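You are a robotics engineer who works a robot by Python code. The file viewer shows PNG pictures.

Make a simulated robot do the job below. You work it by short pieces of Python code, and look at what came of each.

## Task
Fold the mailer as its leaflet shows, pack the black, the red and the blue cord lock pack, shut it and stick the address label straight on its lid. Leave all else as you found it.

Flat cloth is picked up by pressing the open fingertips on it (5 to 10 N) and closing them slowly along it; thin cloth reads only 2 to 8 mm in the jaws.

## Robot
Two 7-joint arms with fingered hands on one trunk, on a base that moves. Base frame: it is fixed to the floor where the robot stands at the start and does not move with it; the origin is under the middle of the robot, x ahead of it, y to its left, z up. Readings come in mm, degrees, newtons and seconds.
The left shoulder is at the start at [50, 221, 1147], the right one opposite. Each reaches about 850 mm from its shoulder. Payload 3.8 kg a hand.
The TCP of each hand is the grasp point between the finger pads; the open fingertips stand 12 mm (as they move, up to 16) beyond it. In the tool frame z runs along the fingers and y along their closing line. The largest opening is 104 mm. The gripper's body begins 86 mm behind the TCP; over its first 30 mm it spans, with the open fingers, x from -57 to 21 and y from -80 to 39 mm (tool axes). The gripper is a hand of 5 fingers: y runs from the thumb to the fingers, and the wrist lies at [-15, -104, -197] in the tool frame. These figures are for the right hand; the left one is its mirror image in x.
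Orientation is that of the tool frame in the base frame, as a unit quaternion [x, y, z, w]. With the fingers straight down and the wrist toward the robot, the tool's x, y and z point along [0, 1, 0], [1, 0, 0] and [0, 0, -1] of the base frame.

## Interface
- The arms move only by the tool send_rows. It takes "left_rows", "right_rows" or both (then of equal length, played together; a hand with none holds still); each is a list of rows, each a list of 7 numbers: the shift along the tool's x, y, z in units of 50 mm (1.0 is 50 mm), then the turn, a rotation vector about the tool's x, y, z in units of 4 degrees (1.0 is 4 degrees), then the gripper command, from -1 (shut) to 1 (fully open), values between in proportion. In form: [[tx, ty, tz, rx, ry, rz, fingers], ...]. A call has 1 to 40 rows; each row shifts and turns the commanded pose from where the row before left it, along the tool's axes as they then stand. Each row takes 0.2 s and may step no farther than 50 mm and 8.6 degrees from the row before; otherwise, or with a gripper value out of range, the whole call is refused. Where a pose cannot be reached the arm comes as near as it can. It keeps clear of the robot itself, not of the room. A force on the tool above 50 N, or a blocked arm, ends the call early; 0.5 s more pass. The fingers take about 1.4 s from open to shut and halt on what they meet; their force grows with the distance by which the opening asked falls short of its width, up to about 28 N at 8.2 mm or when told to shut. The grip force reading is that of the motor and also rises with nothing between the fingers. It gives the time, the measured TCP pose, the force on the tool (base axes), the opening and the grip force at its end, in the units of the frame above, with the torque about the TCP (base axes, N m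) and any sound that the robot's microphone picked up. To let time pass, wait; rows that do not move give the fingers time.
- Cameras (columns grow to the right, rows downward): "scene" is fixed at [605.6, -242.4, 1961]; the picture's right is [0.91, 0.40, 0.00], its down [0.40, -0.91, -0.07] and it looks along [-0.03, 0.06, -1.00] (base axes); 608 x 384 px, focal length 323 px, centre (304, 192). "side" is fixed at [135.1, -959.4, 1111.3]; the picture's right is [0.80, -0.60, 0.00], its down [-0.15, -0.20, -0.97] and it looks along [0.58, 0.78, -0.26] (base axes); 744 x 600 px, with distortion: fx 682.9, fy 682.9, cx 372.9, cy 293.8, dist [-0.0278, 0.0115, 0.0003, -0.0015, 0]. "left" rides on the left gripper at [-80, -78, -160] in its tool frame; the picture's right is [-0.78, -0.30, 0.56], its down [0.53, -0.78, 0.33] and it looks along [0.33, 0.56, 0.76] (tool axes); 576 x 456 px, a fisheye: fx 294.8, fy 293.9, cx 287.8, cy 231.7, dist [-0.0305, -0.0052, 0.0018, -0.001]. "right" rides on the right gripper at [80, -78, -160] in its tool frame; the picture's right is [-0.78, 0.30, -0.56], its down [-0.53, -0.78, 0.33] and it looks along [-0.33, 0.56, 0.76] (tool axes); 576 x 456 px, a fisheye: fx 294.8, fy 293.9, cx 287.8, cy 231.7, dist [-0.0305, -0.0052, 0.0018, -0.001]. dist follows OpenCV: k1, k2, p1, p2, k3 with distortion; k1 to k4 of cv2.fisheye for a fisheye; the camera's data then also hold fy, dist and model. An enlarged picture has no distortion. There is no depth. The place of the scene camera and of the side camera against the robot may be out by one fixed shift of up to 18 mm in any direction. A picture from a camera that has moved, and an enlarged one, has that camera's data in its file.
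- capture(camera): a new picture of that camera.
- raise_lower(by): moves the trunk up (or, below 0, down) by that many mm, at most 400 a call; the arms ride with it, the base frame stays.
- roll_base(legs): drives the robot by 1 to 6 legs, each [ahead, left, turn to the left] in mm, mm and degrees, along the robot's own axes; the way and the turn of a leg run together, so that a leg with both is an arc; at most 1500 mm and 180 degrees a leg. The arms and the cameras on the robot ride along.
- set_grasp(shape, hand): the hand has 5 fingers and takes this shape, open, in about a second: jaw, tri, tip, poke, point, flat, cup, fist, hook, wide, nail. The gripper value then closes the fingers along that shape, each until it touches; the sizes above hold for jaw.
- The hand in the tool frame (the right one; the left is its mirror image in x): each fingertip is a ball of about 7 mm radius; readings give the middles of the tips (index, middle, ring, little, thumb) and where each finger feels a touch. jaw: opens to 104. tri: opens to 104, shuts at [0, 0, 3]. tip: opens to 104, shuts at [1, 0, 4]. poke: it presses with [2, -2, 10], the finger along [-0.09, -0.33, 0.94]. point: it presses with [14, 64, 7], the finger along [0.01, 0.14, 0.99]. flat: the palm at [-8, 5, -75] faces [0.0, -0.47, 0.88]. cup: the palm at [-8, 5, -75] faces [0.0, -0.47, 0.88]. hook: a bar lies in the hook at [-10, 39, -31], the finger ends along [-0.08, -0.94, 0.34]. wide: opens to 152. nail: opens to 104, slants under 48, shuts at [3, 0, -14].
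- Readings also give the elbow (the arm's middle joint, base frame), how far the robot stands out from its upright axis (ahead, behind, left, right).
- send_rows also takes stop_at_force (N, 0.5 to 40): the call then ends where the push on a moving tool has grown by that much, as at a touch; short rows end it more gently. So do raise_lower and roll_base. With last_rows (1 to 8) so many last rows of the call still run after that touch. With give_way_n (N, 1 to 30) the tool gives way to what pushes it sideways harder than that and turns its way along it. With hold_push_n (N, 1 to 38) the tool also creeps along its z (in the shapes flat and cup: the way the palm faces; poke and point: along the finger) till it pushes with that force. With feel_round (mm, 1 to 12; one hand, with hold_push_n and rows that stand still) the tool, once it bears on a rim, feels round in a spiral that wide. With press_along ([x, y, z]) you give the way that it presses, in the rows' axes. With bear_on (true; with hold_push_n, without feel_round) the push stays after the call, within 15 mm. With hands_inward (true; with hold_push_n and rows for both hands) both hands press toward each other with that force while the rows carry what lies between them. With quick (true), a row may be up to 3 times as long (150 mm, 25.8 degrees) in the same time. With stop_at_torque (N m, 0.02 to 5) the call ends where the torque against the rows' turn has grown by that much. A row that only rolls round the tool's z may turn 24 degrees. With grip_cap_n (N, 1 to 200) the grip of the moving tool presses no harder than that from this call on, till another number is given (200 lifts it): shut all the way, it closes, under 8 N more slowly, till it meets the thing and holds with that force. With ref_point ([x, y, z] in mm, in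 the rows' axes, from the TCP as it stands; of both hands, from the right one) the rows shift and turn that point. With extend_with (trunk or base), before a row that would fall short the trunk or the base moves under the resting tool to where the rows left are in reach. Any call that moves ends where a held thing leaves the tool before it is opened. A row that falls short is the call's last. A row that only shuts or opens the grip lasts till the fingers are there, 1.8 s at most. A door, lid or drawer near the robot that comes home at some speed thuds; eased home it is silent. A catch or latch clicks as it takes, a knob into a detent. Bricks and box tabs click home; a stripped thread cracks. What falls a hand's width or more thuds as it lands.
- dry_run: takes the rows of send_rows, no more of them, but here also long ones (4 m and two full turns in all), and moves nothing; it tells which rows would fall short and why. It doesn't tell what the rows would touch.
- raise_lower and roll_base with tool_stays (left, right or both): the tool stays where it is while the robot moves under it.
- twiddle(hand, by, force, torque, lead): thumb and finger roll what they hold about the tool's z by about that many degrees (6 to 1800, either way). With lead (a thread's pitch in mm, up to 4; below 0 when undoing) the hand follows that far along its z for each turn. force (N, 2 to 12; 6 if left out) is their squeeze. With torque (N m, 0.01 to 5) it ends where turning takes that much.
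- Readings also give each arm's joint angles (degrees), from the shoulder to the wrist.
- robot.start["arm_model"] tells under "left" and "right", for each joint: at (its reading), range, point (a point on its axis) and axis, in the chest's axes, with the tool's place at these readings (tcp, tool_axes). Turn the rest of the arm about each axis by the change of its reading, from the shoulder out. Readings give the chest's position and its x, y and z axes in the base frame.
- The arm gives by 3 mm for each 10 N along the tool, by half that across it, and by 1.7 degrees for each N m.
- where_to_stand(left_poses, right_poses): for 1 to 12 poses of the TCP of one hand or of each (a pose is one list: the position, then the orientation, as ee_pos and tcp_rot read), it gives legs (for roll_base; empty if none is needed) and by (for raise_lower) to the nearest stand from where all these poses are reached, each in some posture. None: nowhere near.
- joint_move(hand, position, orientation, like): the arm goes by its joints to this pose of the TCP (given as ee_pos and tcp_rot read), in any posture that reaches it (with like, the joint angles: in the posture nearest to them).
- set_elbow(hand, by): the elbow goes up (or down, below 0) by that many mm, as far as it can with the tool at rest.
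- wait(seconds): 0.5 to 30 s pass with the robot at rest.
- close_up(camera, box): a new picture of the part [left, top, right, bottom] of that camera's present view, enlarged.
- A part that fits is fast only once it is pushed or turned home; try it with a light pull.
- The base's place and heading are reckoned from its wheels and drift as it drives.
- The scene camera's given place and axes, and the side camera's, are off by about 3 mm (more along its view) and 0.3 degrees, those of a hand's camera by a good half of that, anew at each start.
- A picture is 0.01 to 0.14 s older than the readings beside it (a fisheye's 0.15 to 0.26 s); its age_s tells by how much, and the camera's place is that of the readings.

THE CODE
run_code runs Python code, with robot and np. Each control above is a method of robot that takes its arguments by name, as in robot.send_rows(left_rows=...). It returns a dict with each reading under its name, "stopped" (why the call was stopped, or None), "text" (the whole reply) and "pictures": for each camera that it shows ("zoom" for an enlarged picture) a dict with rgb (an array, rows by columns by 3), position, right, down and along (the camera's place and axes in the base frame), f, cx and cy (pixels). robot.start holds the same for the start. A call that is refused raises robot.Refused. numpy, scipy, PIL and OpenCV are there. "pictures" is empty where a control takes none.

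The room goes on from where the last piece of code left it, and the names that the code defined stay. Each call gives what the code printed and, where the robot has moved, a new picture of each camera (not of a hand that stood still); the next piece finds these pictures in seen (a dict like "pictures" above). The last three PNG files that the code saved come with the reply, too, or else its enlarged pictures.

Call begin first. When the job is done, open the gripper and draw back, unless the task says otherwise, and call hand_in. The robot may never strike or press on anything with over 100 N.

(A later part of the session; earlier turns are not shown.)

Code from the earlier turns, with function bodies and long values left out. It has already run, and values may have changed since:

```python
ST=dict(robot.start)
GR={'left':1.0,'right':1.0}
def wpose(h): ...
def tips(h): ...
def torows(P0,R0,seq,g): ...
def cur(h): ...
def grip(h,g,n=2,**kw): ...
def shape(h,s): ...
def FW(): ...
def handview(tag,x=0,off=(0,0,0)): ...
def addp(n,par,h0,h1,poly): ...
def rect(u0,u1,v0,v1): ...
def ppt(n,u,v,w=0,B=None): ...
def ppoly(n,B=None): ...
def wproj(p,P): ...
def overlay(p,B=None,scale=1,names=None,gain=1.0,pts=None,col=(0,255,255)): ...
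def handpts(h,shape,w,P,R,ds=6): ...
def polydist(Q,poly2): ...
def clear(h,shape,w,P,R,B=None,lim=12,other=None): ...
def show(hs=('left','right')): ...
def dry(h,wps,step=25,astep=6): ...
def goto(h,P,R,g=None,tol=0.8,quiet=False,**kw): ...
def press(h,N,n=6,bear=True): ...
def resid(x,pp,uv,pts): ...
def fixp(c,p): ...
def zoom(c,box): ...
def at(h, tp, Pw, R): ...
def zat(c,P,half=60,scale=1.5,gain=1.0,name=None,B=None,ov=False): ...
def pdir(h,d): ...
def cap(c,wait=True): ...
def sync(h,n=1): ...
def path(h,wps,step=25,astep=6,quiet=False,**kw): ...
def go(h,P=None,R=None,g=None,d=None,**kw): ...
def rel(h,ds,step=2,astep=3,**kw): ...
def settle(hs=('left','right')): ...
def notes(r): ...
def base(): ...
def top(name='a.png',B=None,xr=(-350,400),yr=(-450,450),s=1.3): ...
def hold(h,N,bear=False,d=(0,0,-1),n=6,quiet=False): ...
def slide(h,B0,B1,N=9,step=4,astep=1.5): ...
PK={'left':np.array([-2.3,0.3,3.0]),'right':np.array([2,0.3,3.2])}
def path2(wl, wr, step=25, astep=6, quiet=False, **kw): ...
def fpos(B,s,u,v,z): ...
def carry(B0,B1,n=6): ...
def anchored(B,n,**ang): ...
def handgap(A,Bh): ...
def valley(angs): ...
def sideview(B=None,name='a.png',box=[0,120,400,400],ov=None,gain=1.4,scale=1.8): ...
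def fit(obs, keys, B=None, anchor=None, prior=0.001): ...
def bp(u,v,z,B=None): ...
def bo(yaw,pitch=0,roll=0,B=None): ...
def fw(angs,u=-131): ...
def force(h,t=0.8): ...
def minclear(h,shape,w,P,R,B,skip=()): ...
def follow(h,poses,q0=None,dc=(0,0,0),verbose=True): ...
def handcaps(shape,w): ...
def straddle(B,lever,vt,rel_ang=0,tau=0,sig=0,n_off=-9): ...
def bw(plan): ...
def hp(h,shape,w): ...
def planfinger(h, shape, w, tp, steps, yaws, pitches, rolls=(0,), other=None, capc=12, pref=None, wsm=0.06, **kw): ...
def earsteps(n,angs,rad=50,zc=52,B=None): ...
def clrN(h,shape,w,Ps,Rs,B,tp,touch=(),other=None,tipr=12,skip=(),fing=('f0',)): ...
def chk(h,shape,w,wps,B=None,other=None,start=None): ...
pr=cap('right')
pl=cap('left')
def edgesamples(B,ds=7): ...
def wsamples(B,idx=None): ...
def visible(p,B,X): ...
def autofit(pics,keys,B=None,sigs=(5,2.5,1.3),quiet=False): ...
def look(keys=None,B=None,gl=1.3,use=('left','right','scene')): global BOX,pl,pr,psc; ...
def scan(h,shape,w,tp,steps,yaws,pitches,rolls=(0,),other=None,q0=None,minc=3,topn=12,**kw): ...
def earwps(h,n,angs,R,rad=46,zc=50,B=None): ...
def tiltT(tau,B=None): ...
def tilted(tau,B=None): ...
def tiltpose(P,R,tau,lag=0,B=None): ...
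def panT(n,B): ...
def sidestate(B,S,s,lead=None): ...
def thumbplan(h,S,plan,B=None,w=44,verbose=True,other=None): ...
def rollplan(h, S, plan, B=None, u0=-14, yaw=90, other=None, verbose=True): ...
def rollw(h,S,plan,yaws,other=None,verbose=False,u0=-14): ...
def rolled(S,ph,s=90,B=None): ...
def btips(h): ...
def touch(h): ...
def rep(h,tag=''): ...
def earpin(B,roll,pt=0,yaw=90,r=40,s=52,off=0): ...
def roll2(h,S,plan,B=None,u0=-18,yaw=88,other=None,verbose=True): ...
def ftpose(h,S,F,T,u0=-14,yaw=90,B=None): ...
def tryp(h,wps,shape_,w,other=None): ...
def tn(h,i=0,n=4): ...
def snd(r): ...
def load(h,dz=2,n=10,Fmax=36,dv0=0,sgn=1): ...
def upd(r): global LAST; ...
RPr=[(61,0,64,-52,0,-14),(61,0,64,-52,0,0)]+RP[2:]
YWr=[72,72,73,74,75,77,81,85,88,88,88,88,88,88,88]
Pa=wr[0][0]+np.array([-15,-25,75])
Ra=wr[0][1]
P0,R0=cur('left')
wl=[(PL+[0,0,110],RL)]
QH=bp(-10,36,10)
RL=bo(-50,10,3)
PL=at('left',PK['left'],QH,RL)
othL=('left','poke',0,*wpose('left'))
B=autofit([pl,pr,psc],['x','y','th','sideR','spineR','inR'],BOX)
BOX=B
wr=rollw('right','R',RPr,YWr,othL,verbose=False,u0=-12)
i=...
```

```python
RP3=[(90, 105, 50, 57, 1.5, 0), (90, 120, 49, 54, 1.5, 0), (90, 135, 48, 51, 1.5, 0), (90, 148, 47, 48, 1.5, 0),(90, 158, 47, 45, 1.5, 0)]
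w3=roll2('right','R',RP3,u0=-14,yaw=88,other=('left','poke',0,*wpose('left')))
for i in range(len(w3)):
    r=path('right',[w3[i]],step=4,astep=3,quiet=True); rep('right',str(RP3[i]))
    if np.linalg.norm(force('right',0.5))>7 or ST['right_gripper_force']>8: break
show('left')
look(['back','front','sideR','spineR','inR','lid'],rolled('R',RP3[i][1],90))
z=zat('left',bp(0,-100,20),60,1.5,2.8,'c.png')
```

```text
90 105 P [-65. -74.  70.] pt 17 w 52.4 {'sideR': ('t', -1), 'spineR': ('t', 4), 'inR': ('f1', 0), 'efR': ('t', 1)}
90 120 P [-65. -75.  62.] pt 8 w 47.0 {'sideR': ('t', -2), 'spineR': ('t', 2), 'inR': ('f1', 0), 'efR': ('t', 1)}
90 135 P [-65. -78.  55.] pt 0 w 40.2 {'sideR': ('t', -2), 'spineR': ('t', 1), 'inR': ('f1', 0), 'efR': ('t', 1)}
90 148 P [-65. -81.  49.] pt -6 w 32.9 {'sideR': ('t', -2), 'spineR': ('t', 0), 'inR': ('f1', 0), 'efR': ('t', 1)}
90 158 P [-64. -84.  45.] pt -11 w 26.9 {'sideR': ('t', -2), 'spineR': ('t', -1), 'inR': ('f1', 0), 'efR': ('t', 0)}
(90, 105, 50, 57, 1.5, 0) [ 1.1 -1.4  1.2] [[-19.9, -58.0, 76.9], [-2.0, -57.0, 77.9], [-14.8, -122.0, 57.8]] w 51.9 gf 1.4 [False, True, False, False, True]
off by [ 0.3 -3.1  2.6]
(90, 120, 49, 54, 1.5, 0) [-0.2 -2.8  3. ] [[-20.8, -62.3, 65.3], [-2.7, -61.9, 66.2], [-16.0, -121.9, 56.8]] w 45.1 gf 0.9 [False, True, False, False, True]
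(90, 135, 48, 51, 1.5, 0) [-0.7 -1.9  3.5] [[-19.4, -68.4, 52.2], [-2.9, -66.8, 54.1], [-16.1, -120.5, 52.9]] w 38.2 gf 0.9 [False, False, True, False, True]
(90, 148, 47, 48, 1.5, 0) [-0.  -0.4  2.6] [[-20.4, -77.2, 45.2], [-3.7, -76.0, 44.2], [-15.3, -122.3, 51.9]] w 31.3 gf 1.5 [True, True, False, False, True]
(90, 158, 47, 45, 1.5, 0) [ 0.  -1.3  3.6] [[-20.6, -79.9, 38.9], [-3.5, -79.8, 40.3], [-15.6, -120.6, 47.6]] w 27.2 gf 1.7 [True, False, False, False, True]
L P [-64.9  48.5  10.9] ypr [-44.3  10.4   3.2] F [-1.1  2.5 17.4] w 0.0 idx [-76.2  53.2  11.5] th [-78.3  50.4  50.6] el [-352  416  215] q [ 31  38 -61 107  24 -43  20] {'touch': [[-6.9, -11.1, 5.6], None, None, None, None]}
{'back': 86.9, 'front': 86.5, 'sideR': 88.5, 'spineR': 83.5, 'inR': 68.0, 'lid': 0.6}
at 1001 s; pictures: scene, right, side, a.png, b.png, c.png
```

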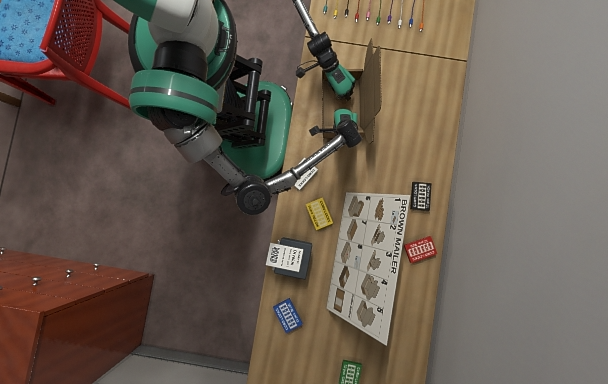

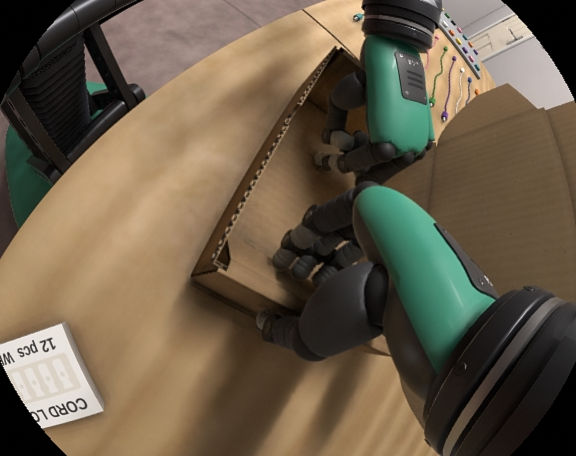

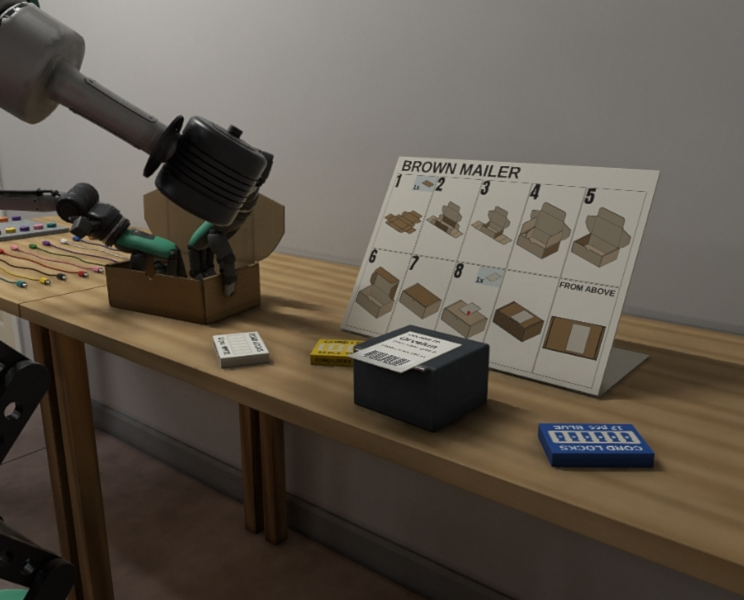

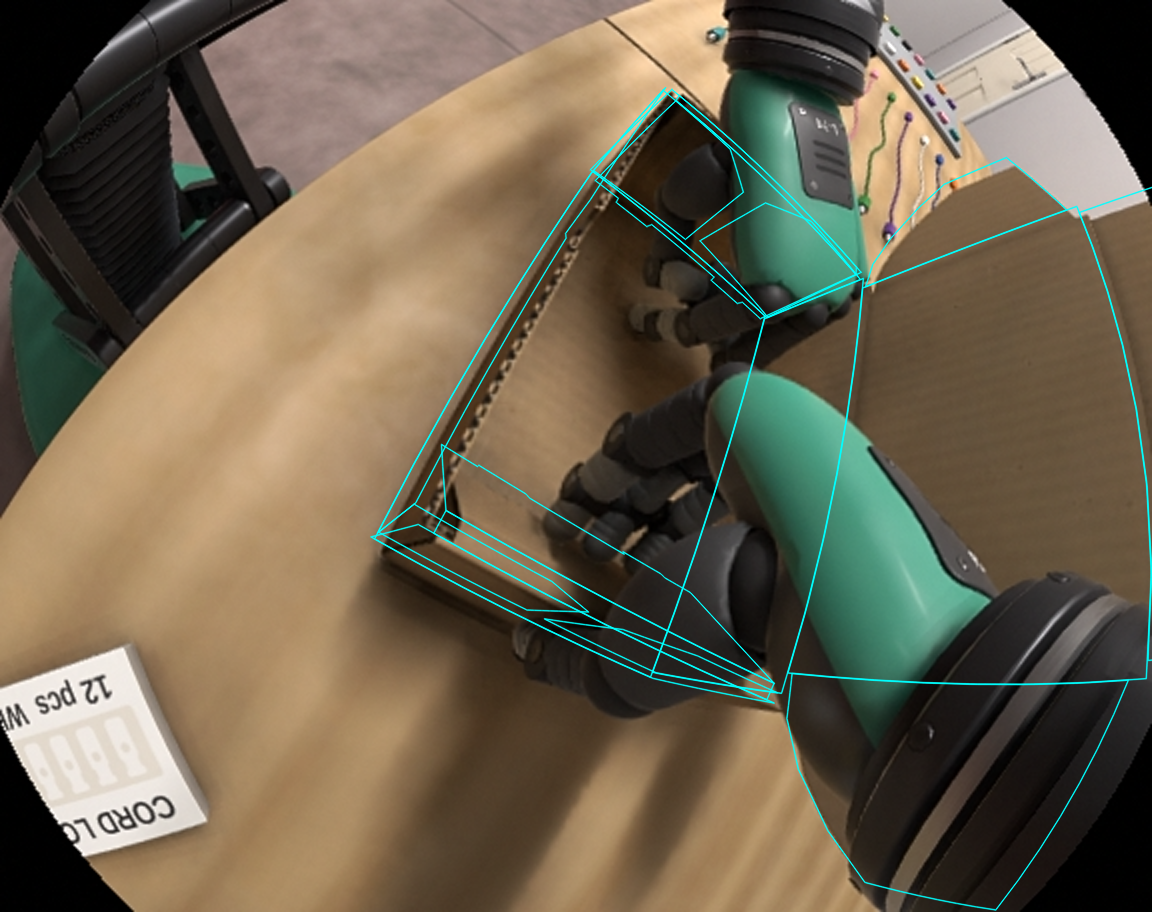

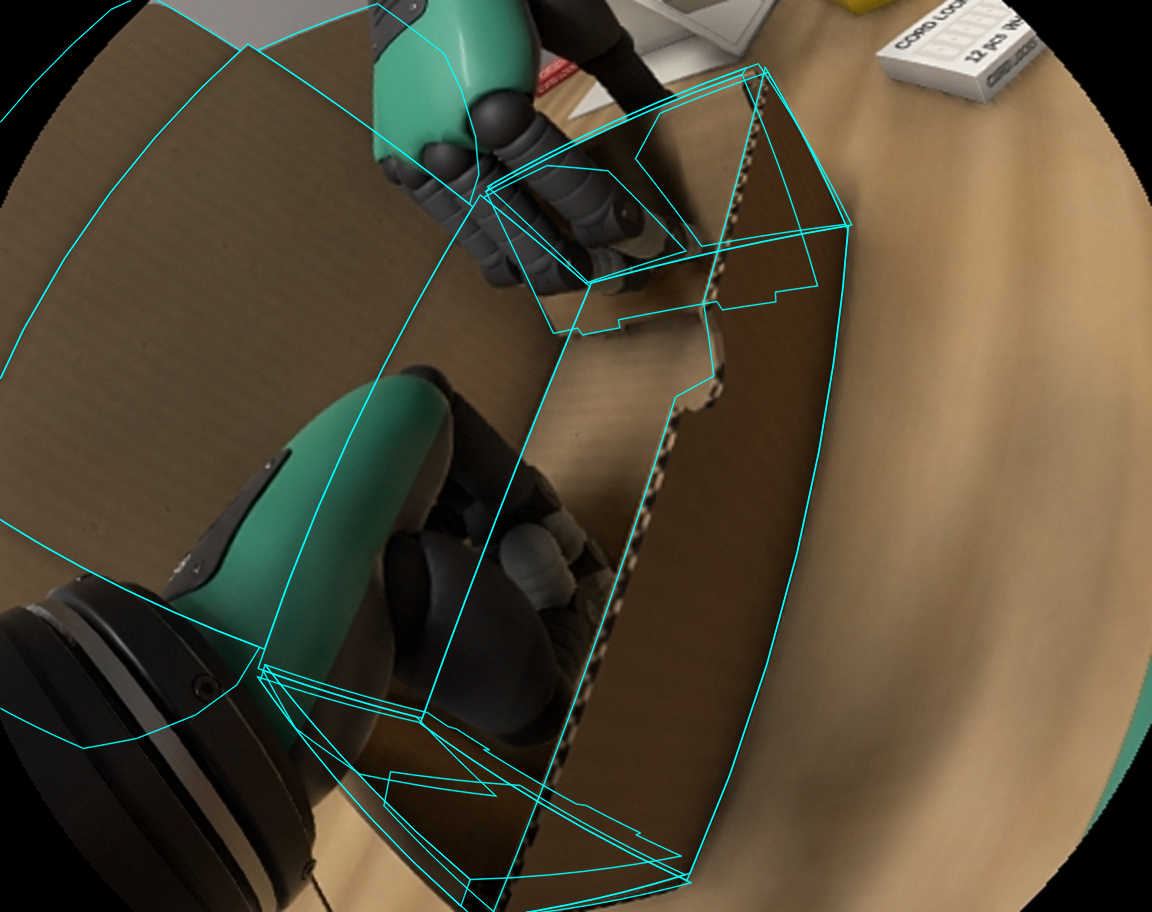

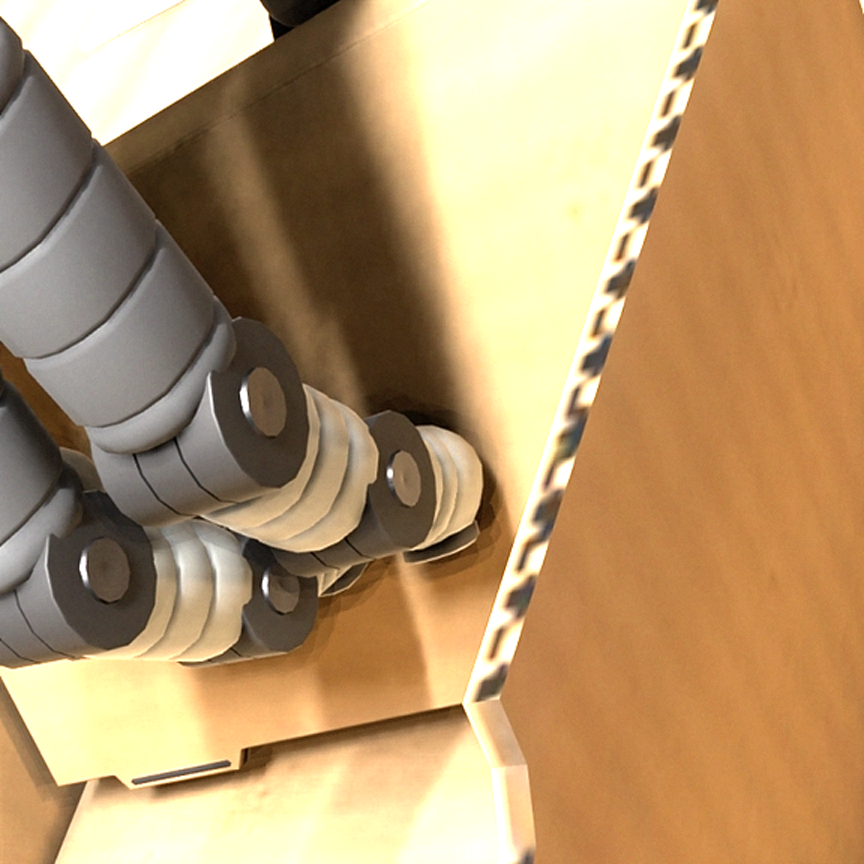

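```python
for F,T in [((87,35),(120.5,45)),((93,32),(120.3,41)),((98,30),(120,37))]:
    r=path('right',[ftpose('right','R',F,T,u0=-14,yaw=89)],step=2.5,astep=2,quiet=True); rep('right',str(F))
    if np.linalg.norm(force('right',0.5))>14 or ST['right_gripper_force']>16: break
z=zat('left',bp(10,-100,20),50,1.5,2.2,'c.png')
z=zat('right',bp(-55,-108,70),40,1.5,1.5,'a.png')
```

```text
(87, 35) [-0.3 -1.   2.7] [[-18.7, -86.4, 38.1], [-2.6, -84.9, 37.3], [-14.2, -119.8, 48.3]] w 22.5 gf 8.3 [True, True, False, False, True]
off by [-0.1  4.   5.6]
(93, 32) [-0.8  1.1  8.7] [[-19.5, -88.5, 38.2], [-2.0, -86.0, 38.7], [-13.9, -119.2, 48.8]] w 20.0 gf 18.2 [True, True, True, False, True]
at 1006 s; pictures: scene, right, side, c.png, a.png
```

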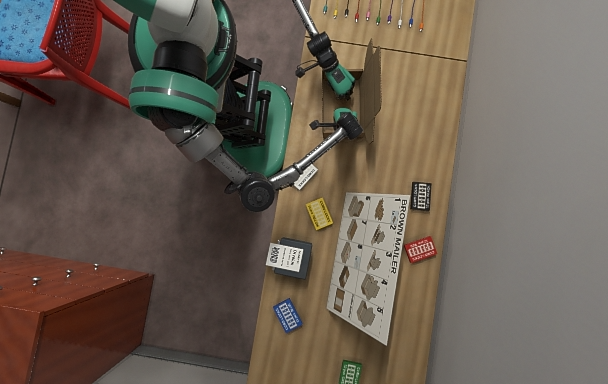

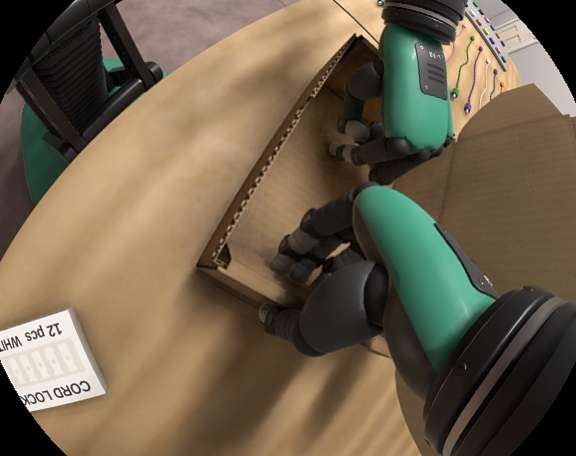

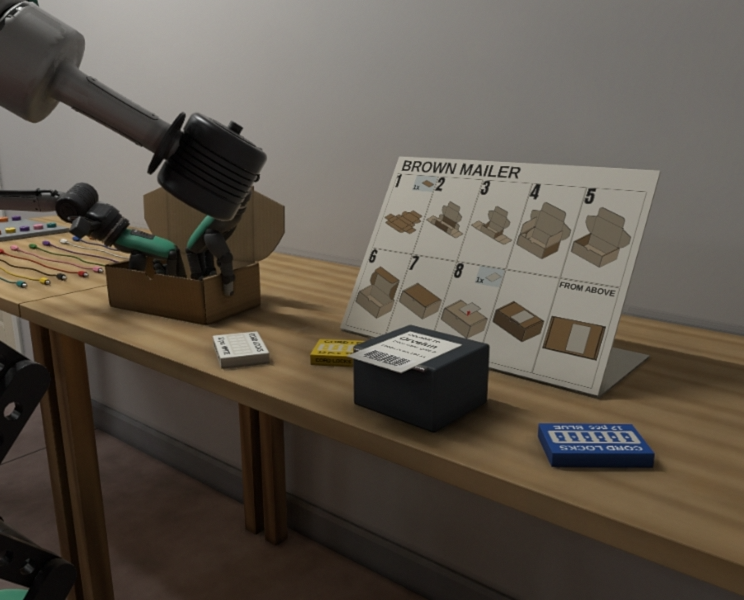

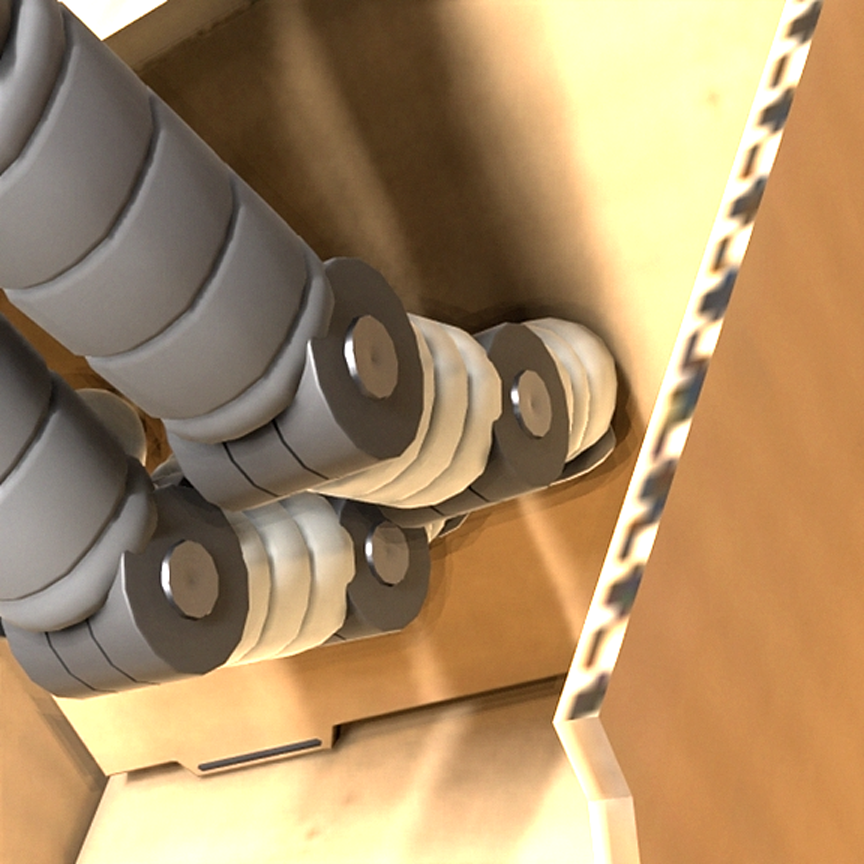

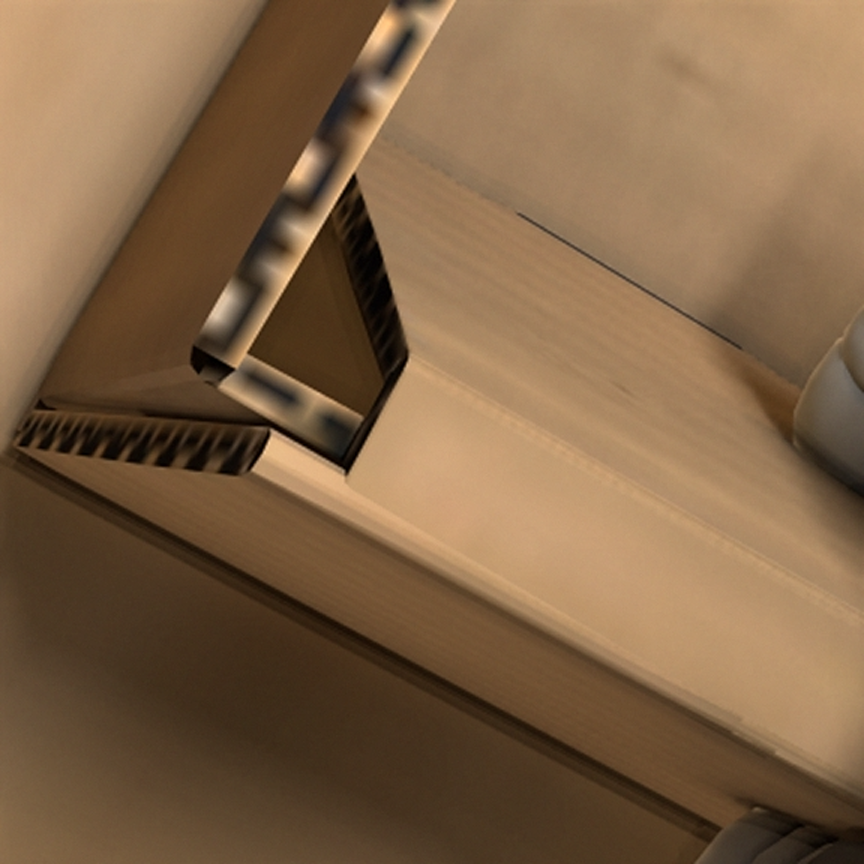

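```python
path('right',[ftpose('right','R',(80,38),(121.5,47),u0=-14,yaw=89)],step=2.5,astep=2,quiet=True); rep('right','eased')
path('right',[ftpose('right','R',(74,26),(122,36),u0=-14,yaw=89)],step=2.5,astep=2,quiet=True); rep('right','low')
for F,T in [((83,23),(120.5,31)),((90,23),(120,29)),((96,24),(119.7,28)),((100,25),(119.3,27))]:
    r=path('right',[ftpose('right','R',F,T,u0=-14,yaw=89)],step=2.5,astep=2,quiet=True); rep('right',str(F))
    if np.linalg.norm(force('right',0.5))>14: break
z=zat('left',bp(10,-100,20),50,1.5,2.2,'c.png')
z=zat('right',bp(-55,-108,70),40,1.5,1.5,'a.png')
```

```text
eased [ 0.2 -3.5  1.3] [[-20.9, -83.5, 39.5], [-4.6, -82.8, 39.0], [-16.1, -121.5, 48.5]] w 27.1 gf 4.1 [True, False, False, False, True]
low [ 1.2 -1.2  0.6] [[-20.7, -75.6, 28.6], [-3.9, -74.5, 29.3], [-16.2, -122.5, 40.3]] w 34.4 gf 0.1 [True, False, False, False, True]
off by [ 0.9 -1.1  4. ]
(83, 23) [ 1.1 -3.   2.1] [[-20.3, -85.5, 27.1], [-3.1, -84.6, 27.8], [-14.5, -122.5, 34.9]] w 25.5 gf 4.4 [True, False, False, False, True]
off by [ 1.1 -3.6  1.9]
(90, 23) [ 0.1 -3.8  3.7] [[-21.8, -93.9, 27.0], [-4.1, -91.6, 26.8], [-14.0, -121.8, 33.0]] w 18.9 gf 6.8 [False, False, False, False, True]
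  ** SOUND 1016.1 heard: click, click
(96, 24) [ 0.2 -5.7  1. ] [[-21.1, -98.2, 26.5], [-3.3, -97.3, 27.6], [-14.9, -120.6, 32.5]] w 13.0 gf 9.3 [False, False, True, False, True]
(100, 25) [ 0.8 -2.8  1.5] [[-21.4, -101.0, 27.9], [-3.6, -100.7, 27.5], [-15.6, -120.7, 30.3]] w 8.9 gf 11.4 [True, True, True, False, True]
at 1020 s; pictures: scene, right, side, c.png, a.png
```

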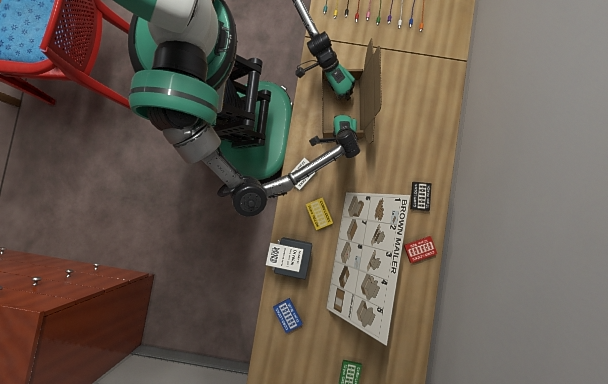

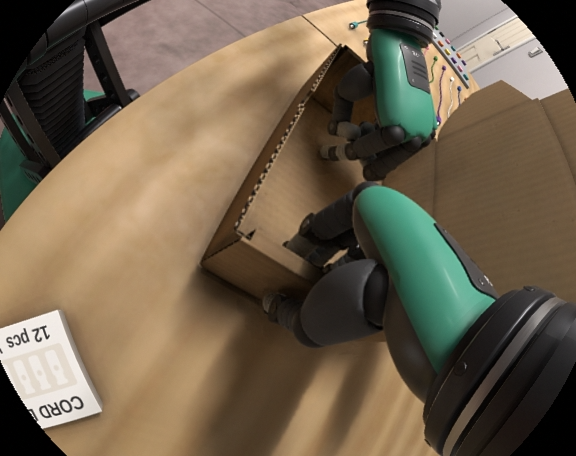

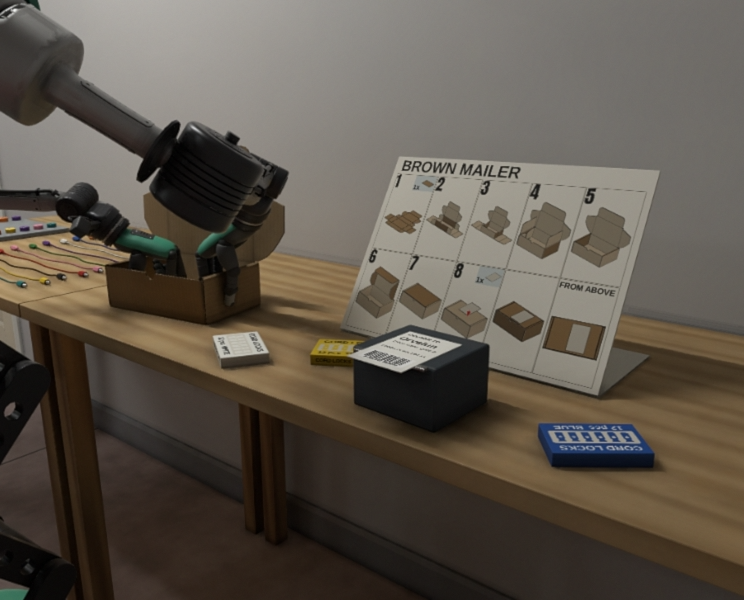

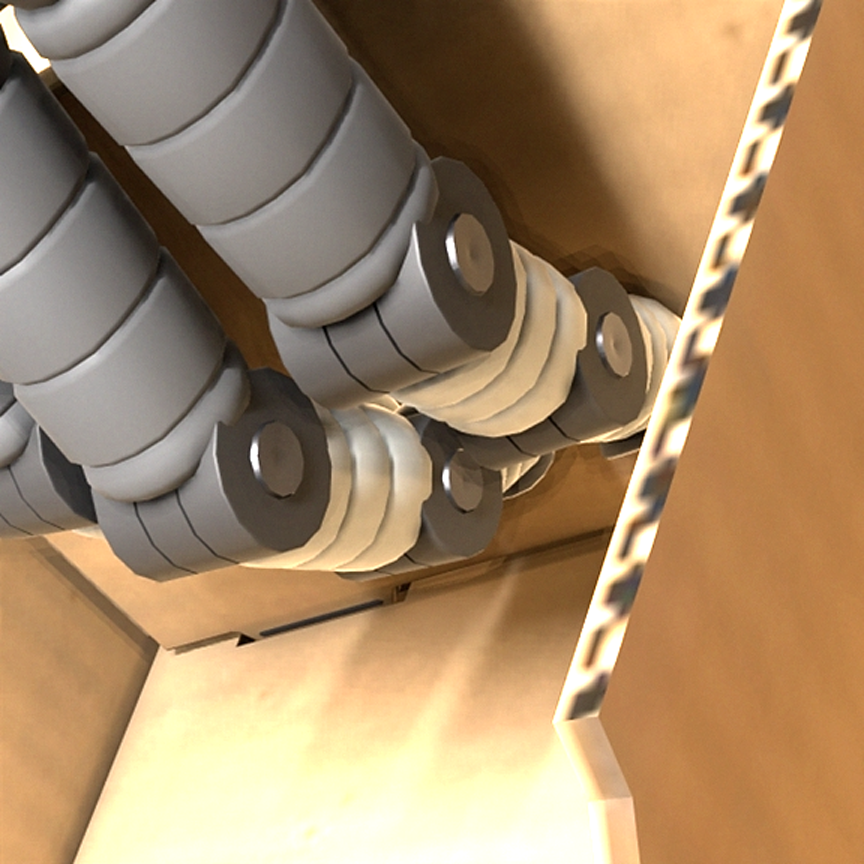

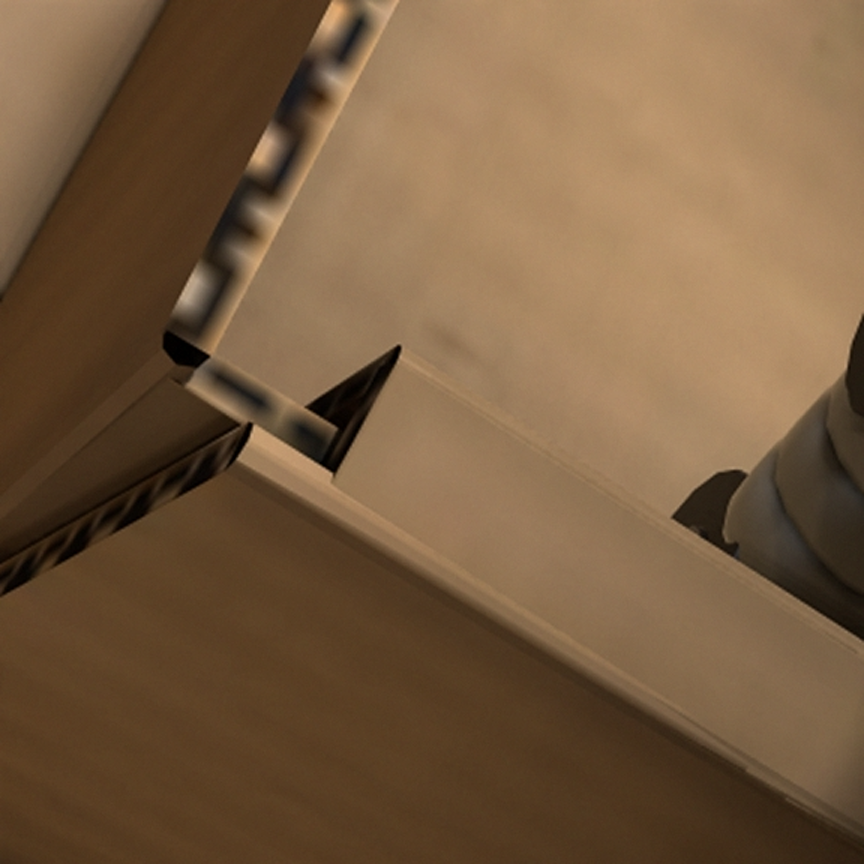

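```python
grip('right',34/52-1,n=3)
settle(('right',))
P0,R0=cur('right')
z=zat('left',bp(10,-100,20),50,1.5,2.2,'c.png')
path('right',[(P0+[0,0,80],R0)],step=12)
BOX.update(sideR=90,spineR=70,inR=110,efR=90,ebR=90,efL=90,ebL=90)
rel('left',[[0,0,14]],step=3); rel('left',[[0,0,20]],step=6); settle()
show('left'); show('right')
Q=bp(-10,-106.3,86)
steps=[(Q+[0,0,20],BOX,()),(Q,BOX,('spineR','inR','sideR','efR','ebR')),(Q-[0,0,4],BOX,('spineR','inR','sideR','efR','ebR'))]
scan('right','poke',0,PK['right'],steps,[0,15,30,45],[25,32,38],[0],topn=12,minc=0)
scan('left','poke',0,PK['left'],steps,[0,-15,-30],[25,32,38],[0],topn=9,minc=0)
look(['x','y','th','back','front','lid'])
```

```text
** SOUND 1022.1 heard: click, click, click, click
  > heard: click, click, click, click
R P [-64.6 -92.7 111.1] ypr [95.2 -6.1 -0.3] F [ 0.4  0.1 -0.2] w 33.2 idx [-71.7 -70.2 104.7] th [ -62.3 -118.   110.9] el [-306 -369  287] q [ 51  44 -52  98  86 -79 -55] 
off by [ -2.   -0.2 -15.1]
L P [-65.6  50.1  12.5] ypr [-44.4  10.    3.1] F [ 0.4  0.4 -0.1] w 0.0 idx [-65.9  48.5   9.3] th [-78.7  52.   52.3] el [-349  417  220] q [ 32  38 -60 108  24 -44  20] 
off by [ -3.3  -0.2 -14.1]
L P [-67.   50.1  33.5] ypr [-44.4  10.    3.1] F [1.1 0.1 0.4] w 0.0 idx [-67.3  48.4  30.2] th [-80.   52.   73.3] el [-345  424  222] q [ 32  38 -60 111  25 -47  20] 
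L P [-67.   49.9  33.1] ypr [-44.4  10.    3.1] F [0.5 0.2 0.2] w 0.0 idx [-68.1  48.7  30.2] th [-80.1  51.8  72.9] el [-345  424  222] q [ 32  38 -60 111  26 -47  20] 
R P [-62.9 -94.  109.3] ypr [95.2 -6.2 -0.1] F [0.3 0.  0.6] w 33.2 idx [-70.  -71.5 102.8] th [ -60.6 -119.3  109.2] el [-306 -369  287] q [ 51  44 -52  98  86 -79 -55] 
[45. 25.  0.] clr 22.4 sideR:t step 2 ikerr 0.0 margin 27 [ 18  62 -37 117  79 -25 -26] elz 277
[30. 25.  0.] clr 20.2 spineR:t step 2 ikerr 0.0 margin 20 [  9  59 -32 124  34 -28  18] elz 261
[45. 32.  0.] clr 19.8 sideR:t step 2 ikerr 0.0 margin 29 [  9  59 -29 115  94 -21 -46] elz 245
[15. 25.  0.] clr 18.3 spineR:t step 2 ikerr 0.0 margin 15 [  4  51 -31 129   6 -42  41] elz 229
[ 0. 25.  0.] clr 18.1 spineR:t step 2 ikerr 0.0 margin 13 [  5  43 -36 131 -12 -58  55] elz 203
[45. 38.  0.] clr 17.6 spineR:t step 2 ikerr 0.0 margin 31 [ -1  49 -17 113 102 -26 -62] elz 200
[30. 32.  0.] clr 17.2 spineR:t step 2 ikerr 0.0 margin 21 [ -1  54 -24 123  34 -20  11] elz 244
[15. 32.  0.] clr 14.8 spineR:t step 2 ikerr 0.0 margin 15 [ -7  42 -22 129   1 -33  34] elz 204
[ 0. 32.  0.] clr 14.5 spineR:t step 2 ikerr 0.0 margin 14 [ -6  35 -28 130 -23 -48  51] elz 183
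[30. 38.  0.] clr 14.3 spineR:t step 2 ikerr 0.0 margin 22 [ -6  50 -20 122  42 -13  -2] elz 234
[15. 38.  0.] clr 11.6 spineR:t step 2 ikerr 0.0 margin 17 [-14  33 -16 127   2 -24  24] elz 186
[ 0. 38.  0.] clr 10.9 spineR:t step 2 ikerr 0.0 margin 15 [-15  24 -21 129 -31 -36  46] elz 168
[-30.  25.   0.] clr 20.2 spineR:t step 2 ikerr 0.0 margin 34 [ 26  11 -60 108 -17 -62  47] elz 166
[-15.  25.   0.] clr 18.2 spineR:t step 2 ikerr 0.0 margin 26 [ 24   3 -62 103 -32 -74  57] elz 161
[ 0. 25.  0.] clr 17.9 spineR:t step 2 ikerr 0.0 margin 17 [ 24  -6 -63  95 -43 -85  66] elz 158
[-30.  32.   0.] clr 17.5 spineR:t step 2 ikerr 0.0 margin 34 [ 20  11 -59 108 -28 -54  50] elz 156
[-15.  32.   0.] clr 14.7 spineR:t step 2 ikerr 0.0 margin 26 [ 20   3 -62 103 -43 -68  60] elz 153
[ 0. 32.  0.] clr 14.2 spineR:t step 2 ikerr 0.0 margin 17 [ 20  -6 -64  94 -53 -81  69] elz 152
[-30.  38.   0.] clr 11.7 front:t step 2 ikerr 0.0 margin 34 [ 15  11 -57 107 -38 -46  53] elz 148
[ 0. 38.  0.] clr 10.8 spineR:t step 2 ikerr 0.0 margin 17 [ 18  -6 -64  92 -61 -77  73] elz 148
[-15.  38.   0.] clr 10.7 front:t step 2 ikerr 0.0 margin 26 [ 16   3 -62 102 -52 -62  65] elz 148
{'x': -54.2, 'y': 14.6, 'th': 6.0, 'back': 89.2, 'front': 84.4, 'lid': -1.6}
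at 1029 s; pictures: scene, right, left, side, a.png, b.png, c.png
```

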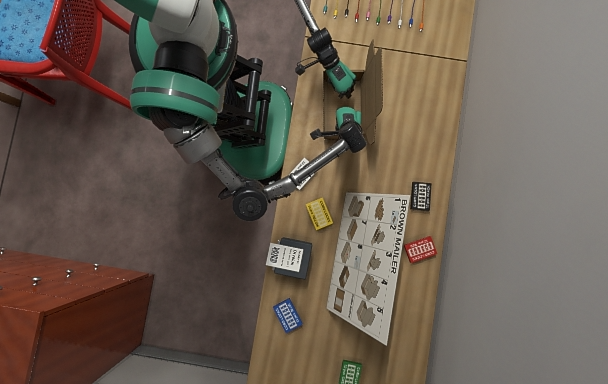

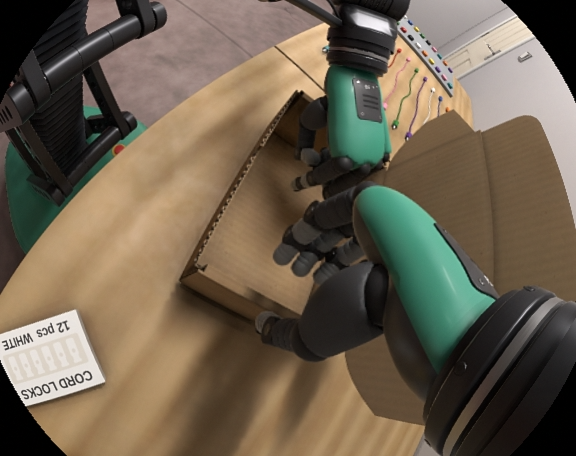

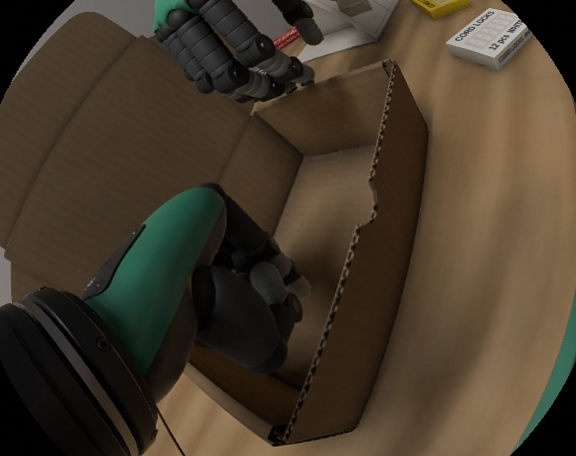

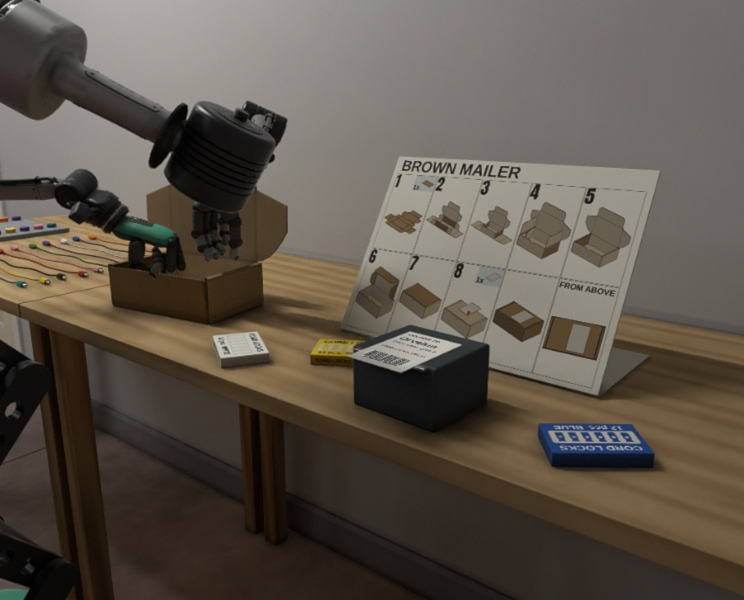

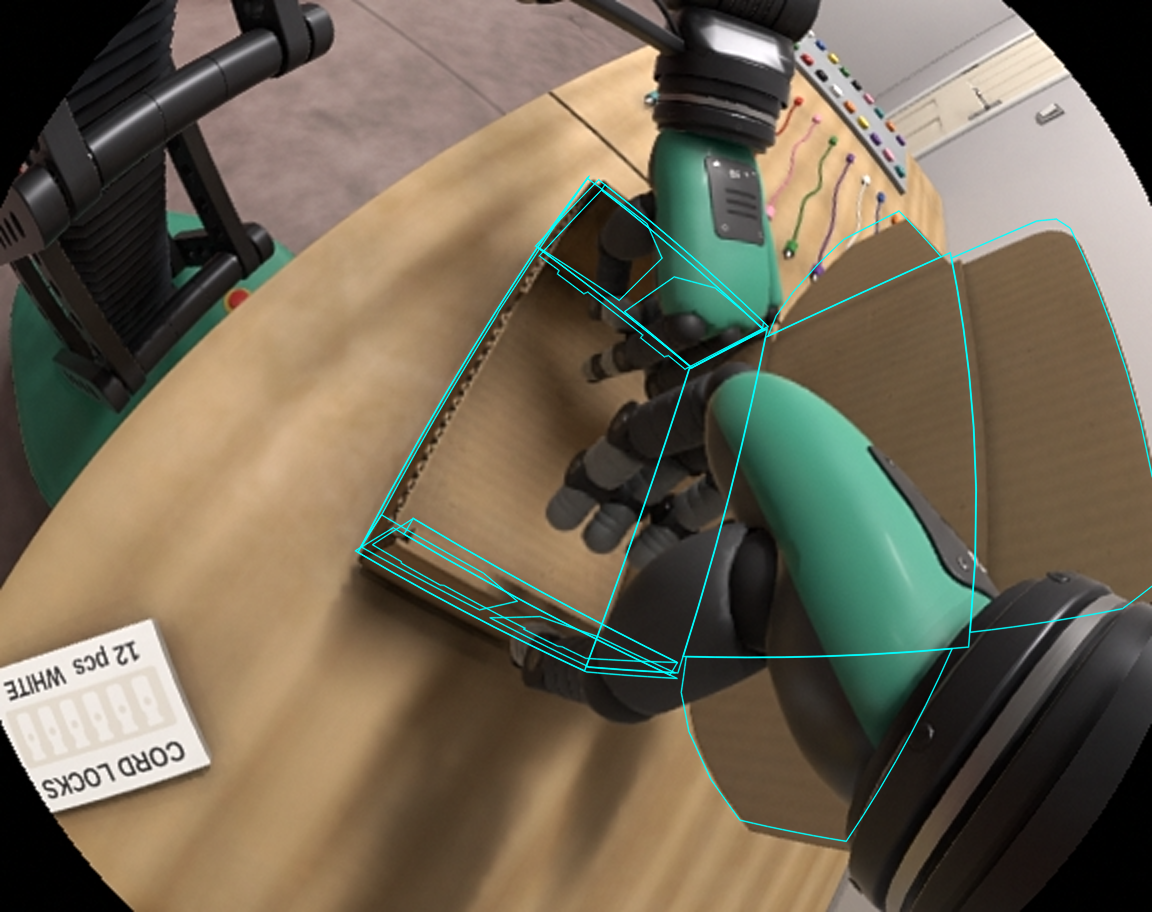

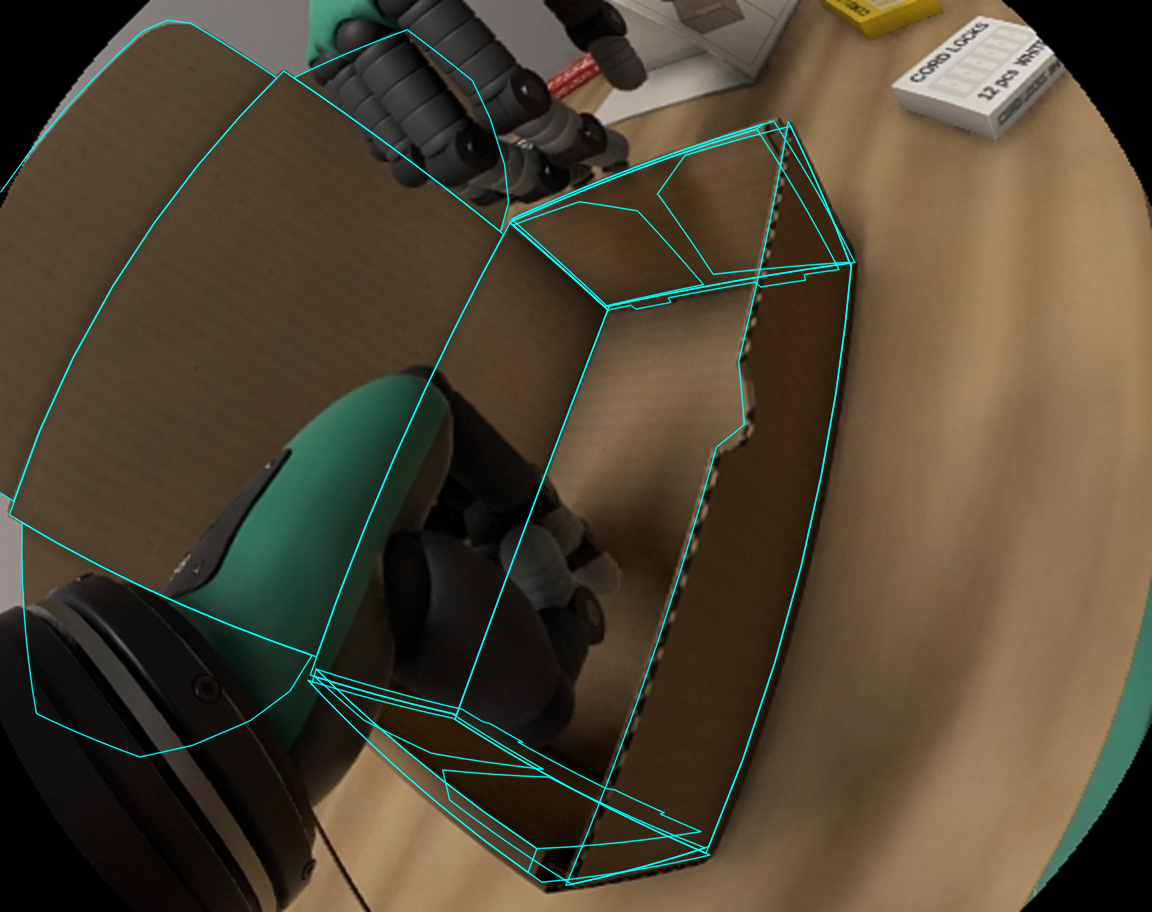

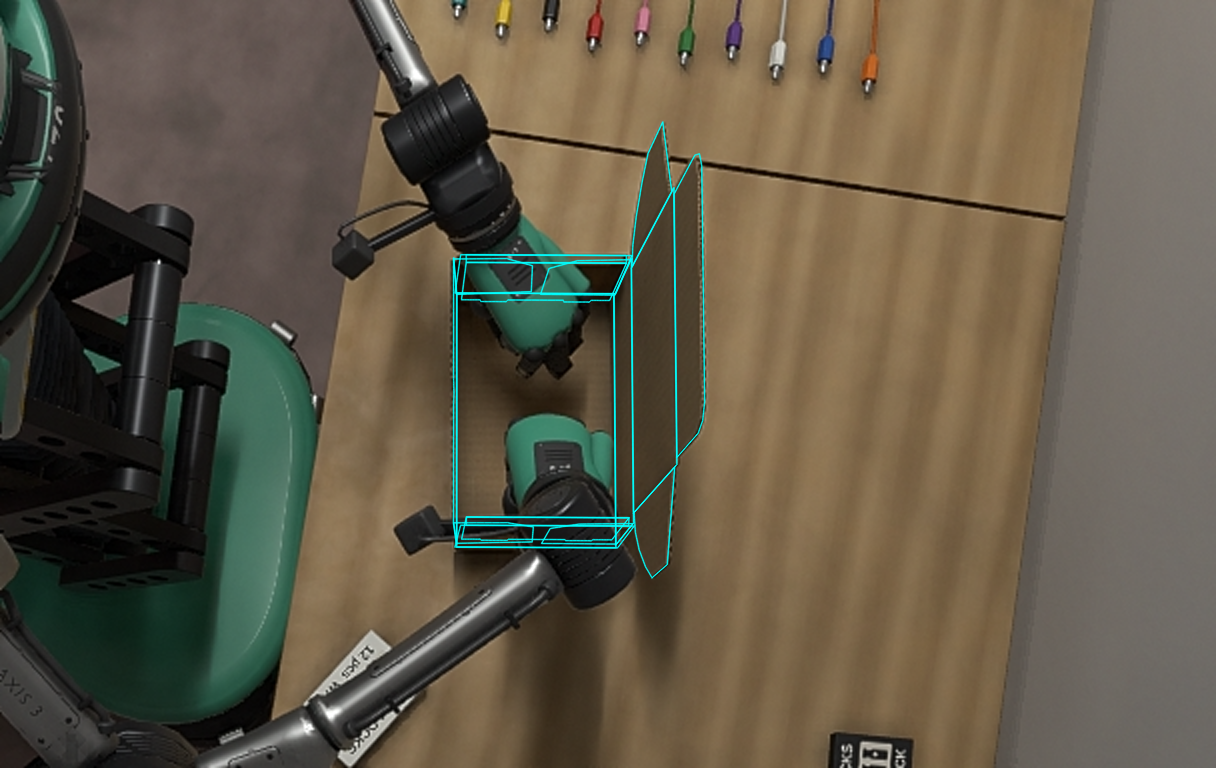

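```python
z=zat('left',bp(25,-105,10),30,1.5,2.6,'a.png')
z=zat('right',bp(-55,-108,70),30,1.5,1.5,'b.png')
z=zat('scene',bp(0,-105,20),22,1.5,2.0,'c.png')
```

```text
at 1030 s; pictures: scene, side, a.png, b.png, c.png
```

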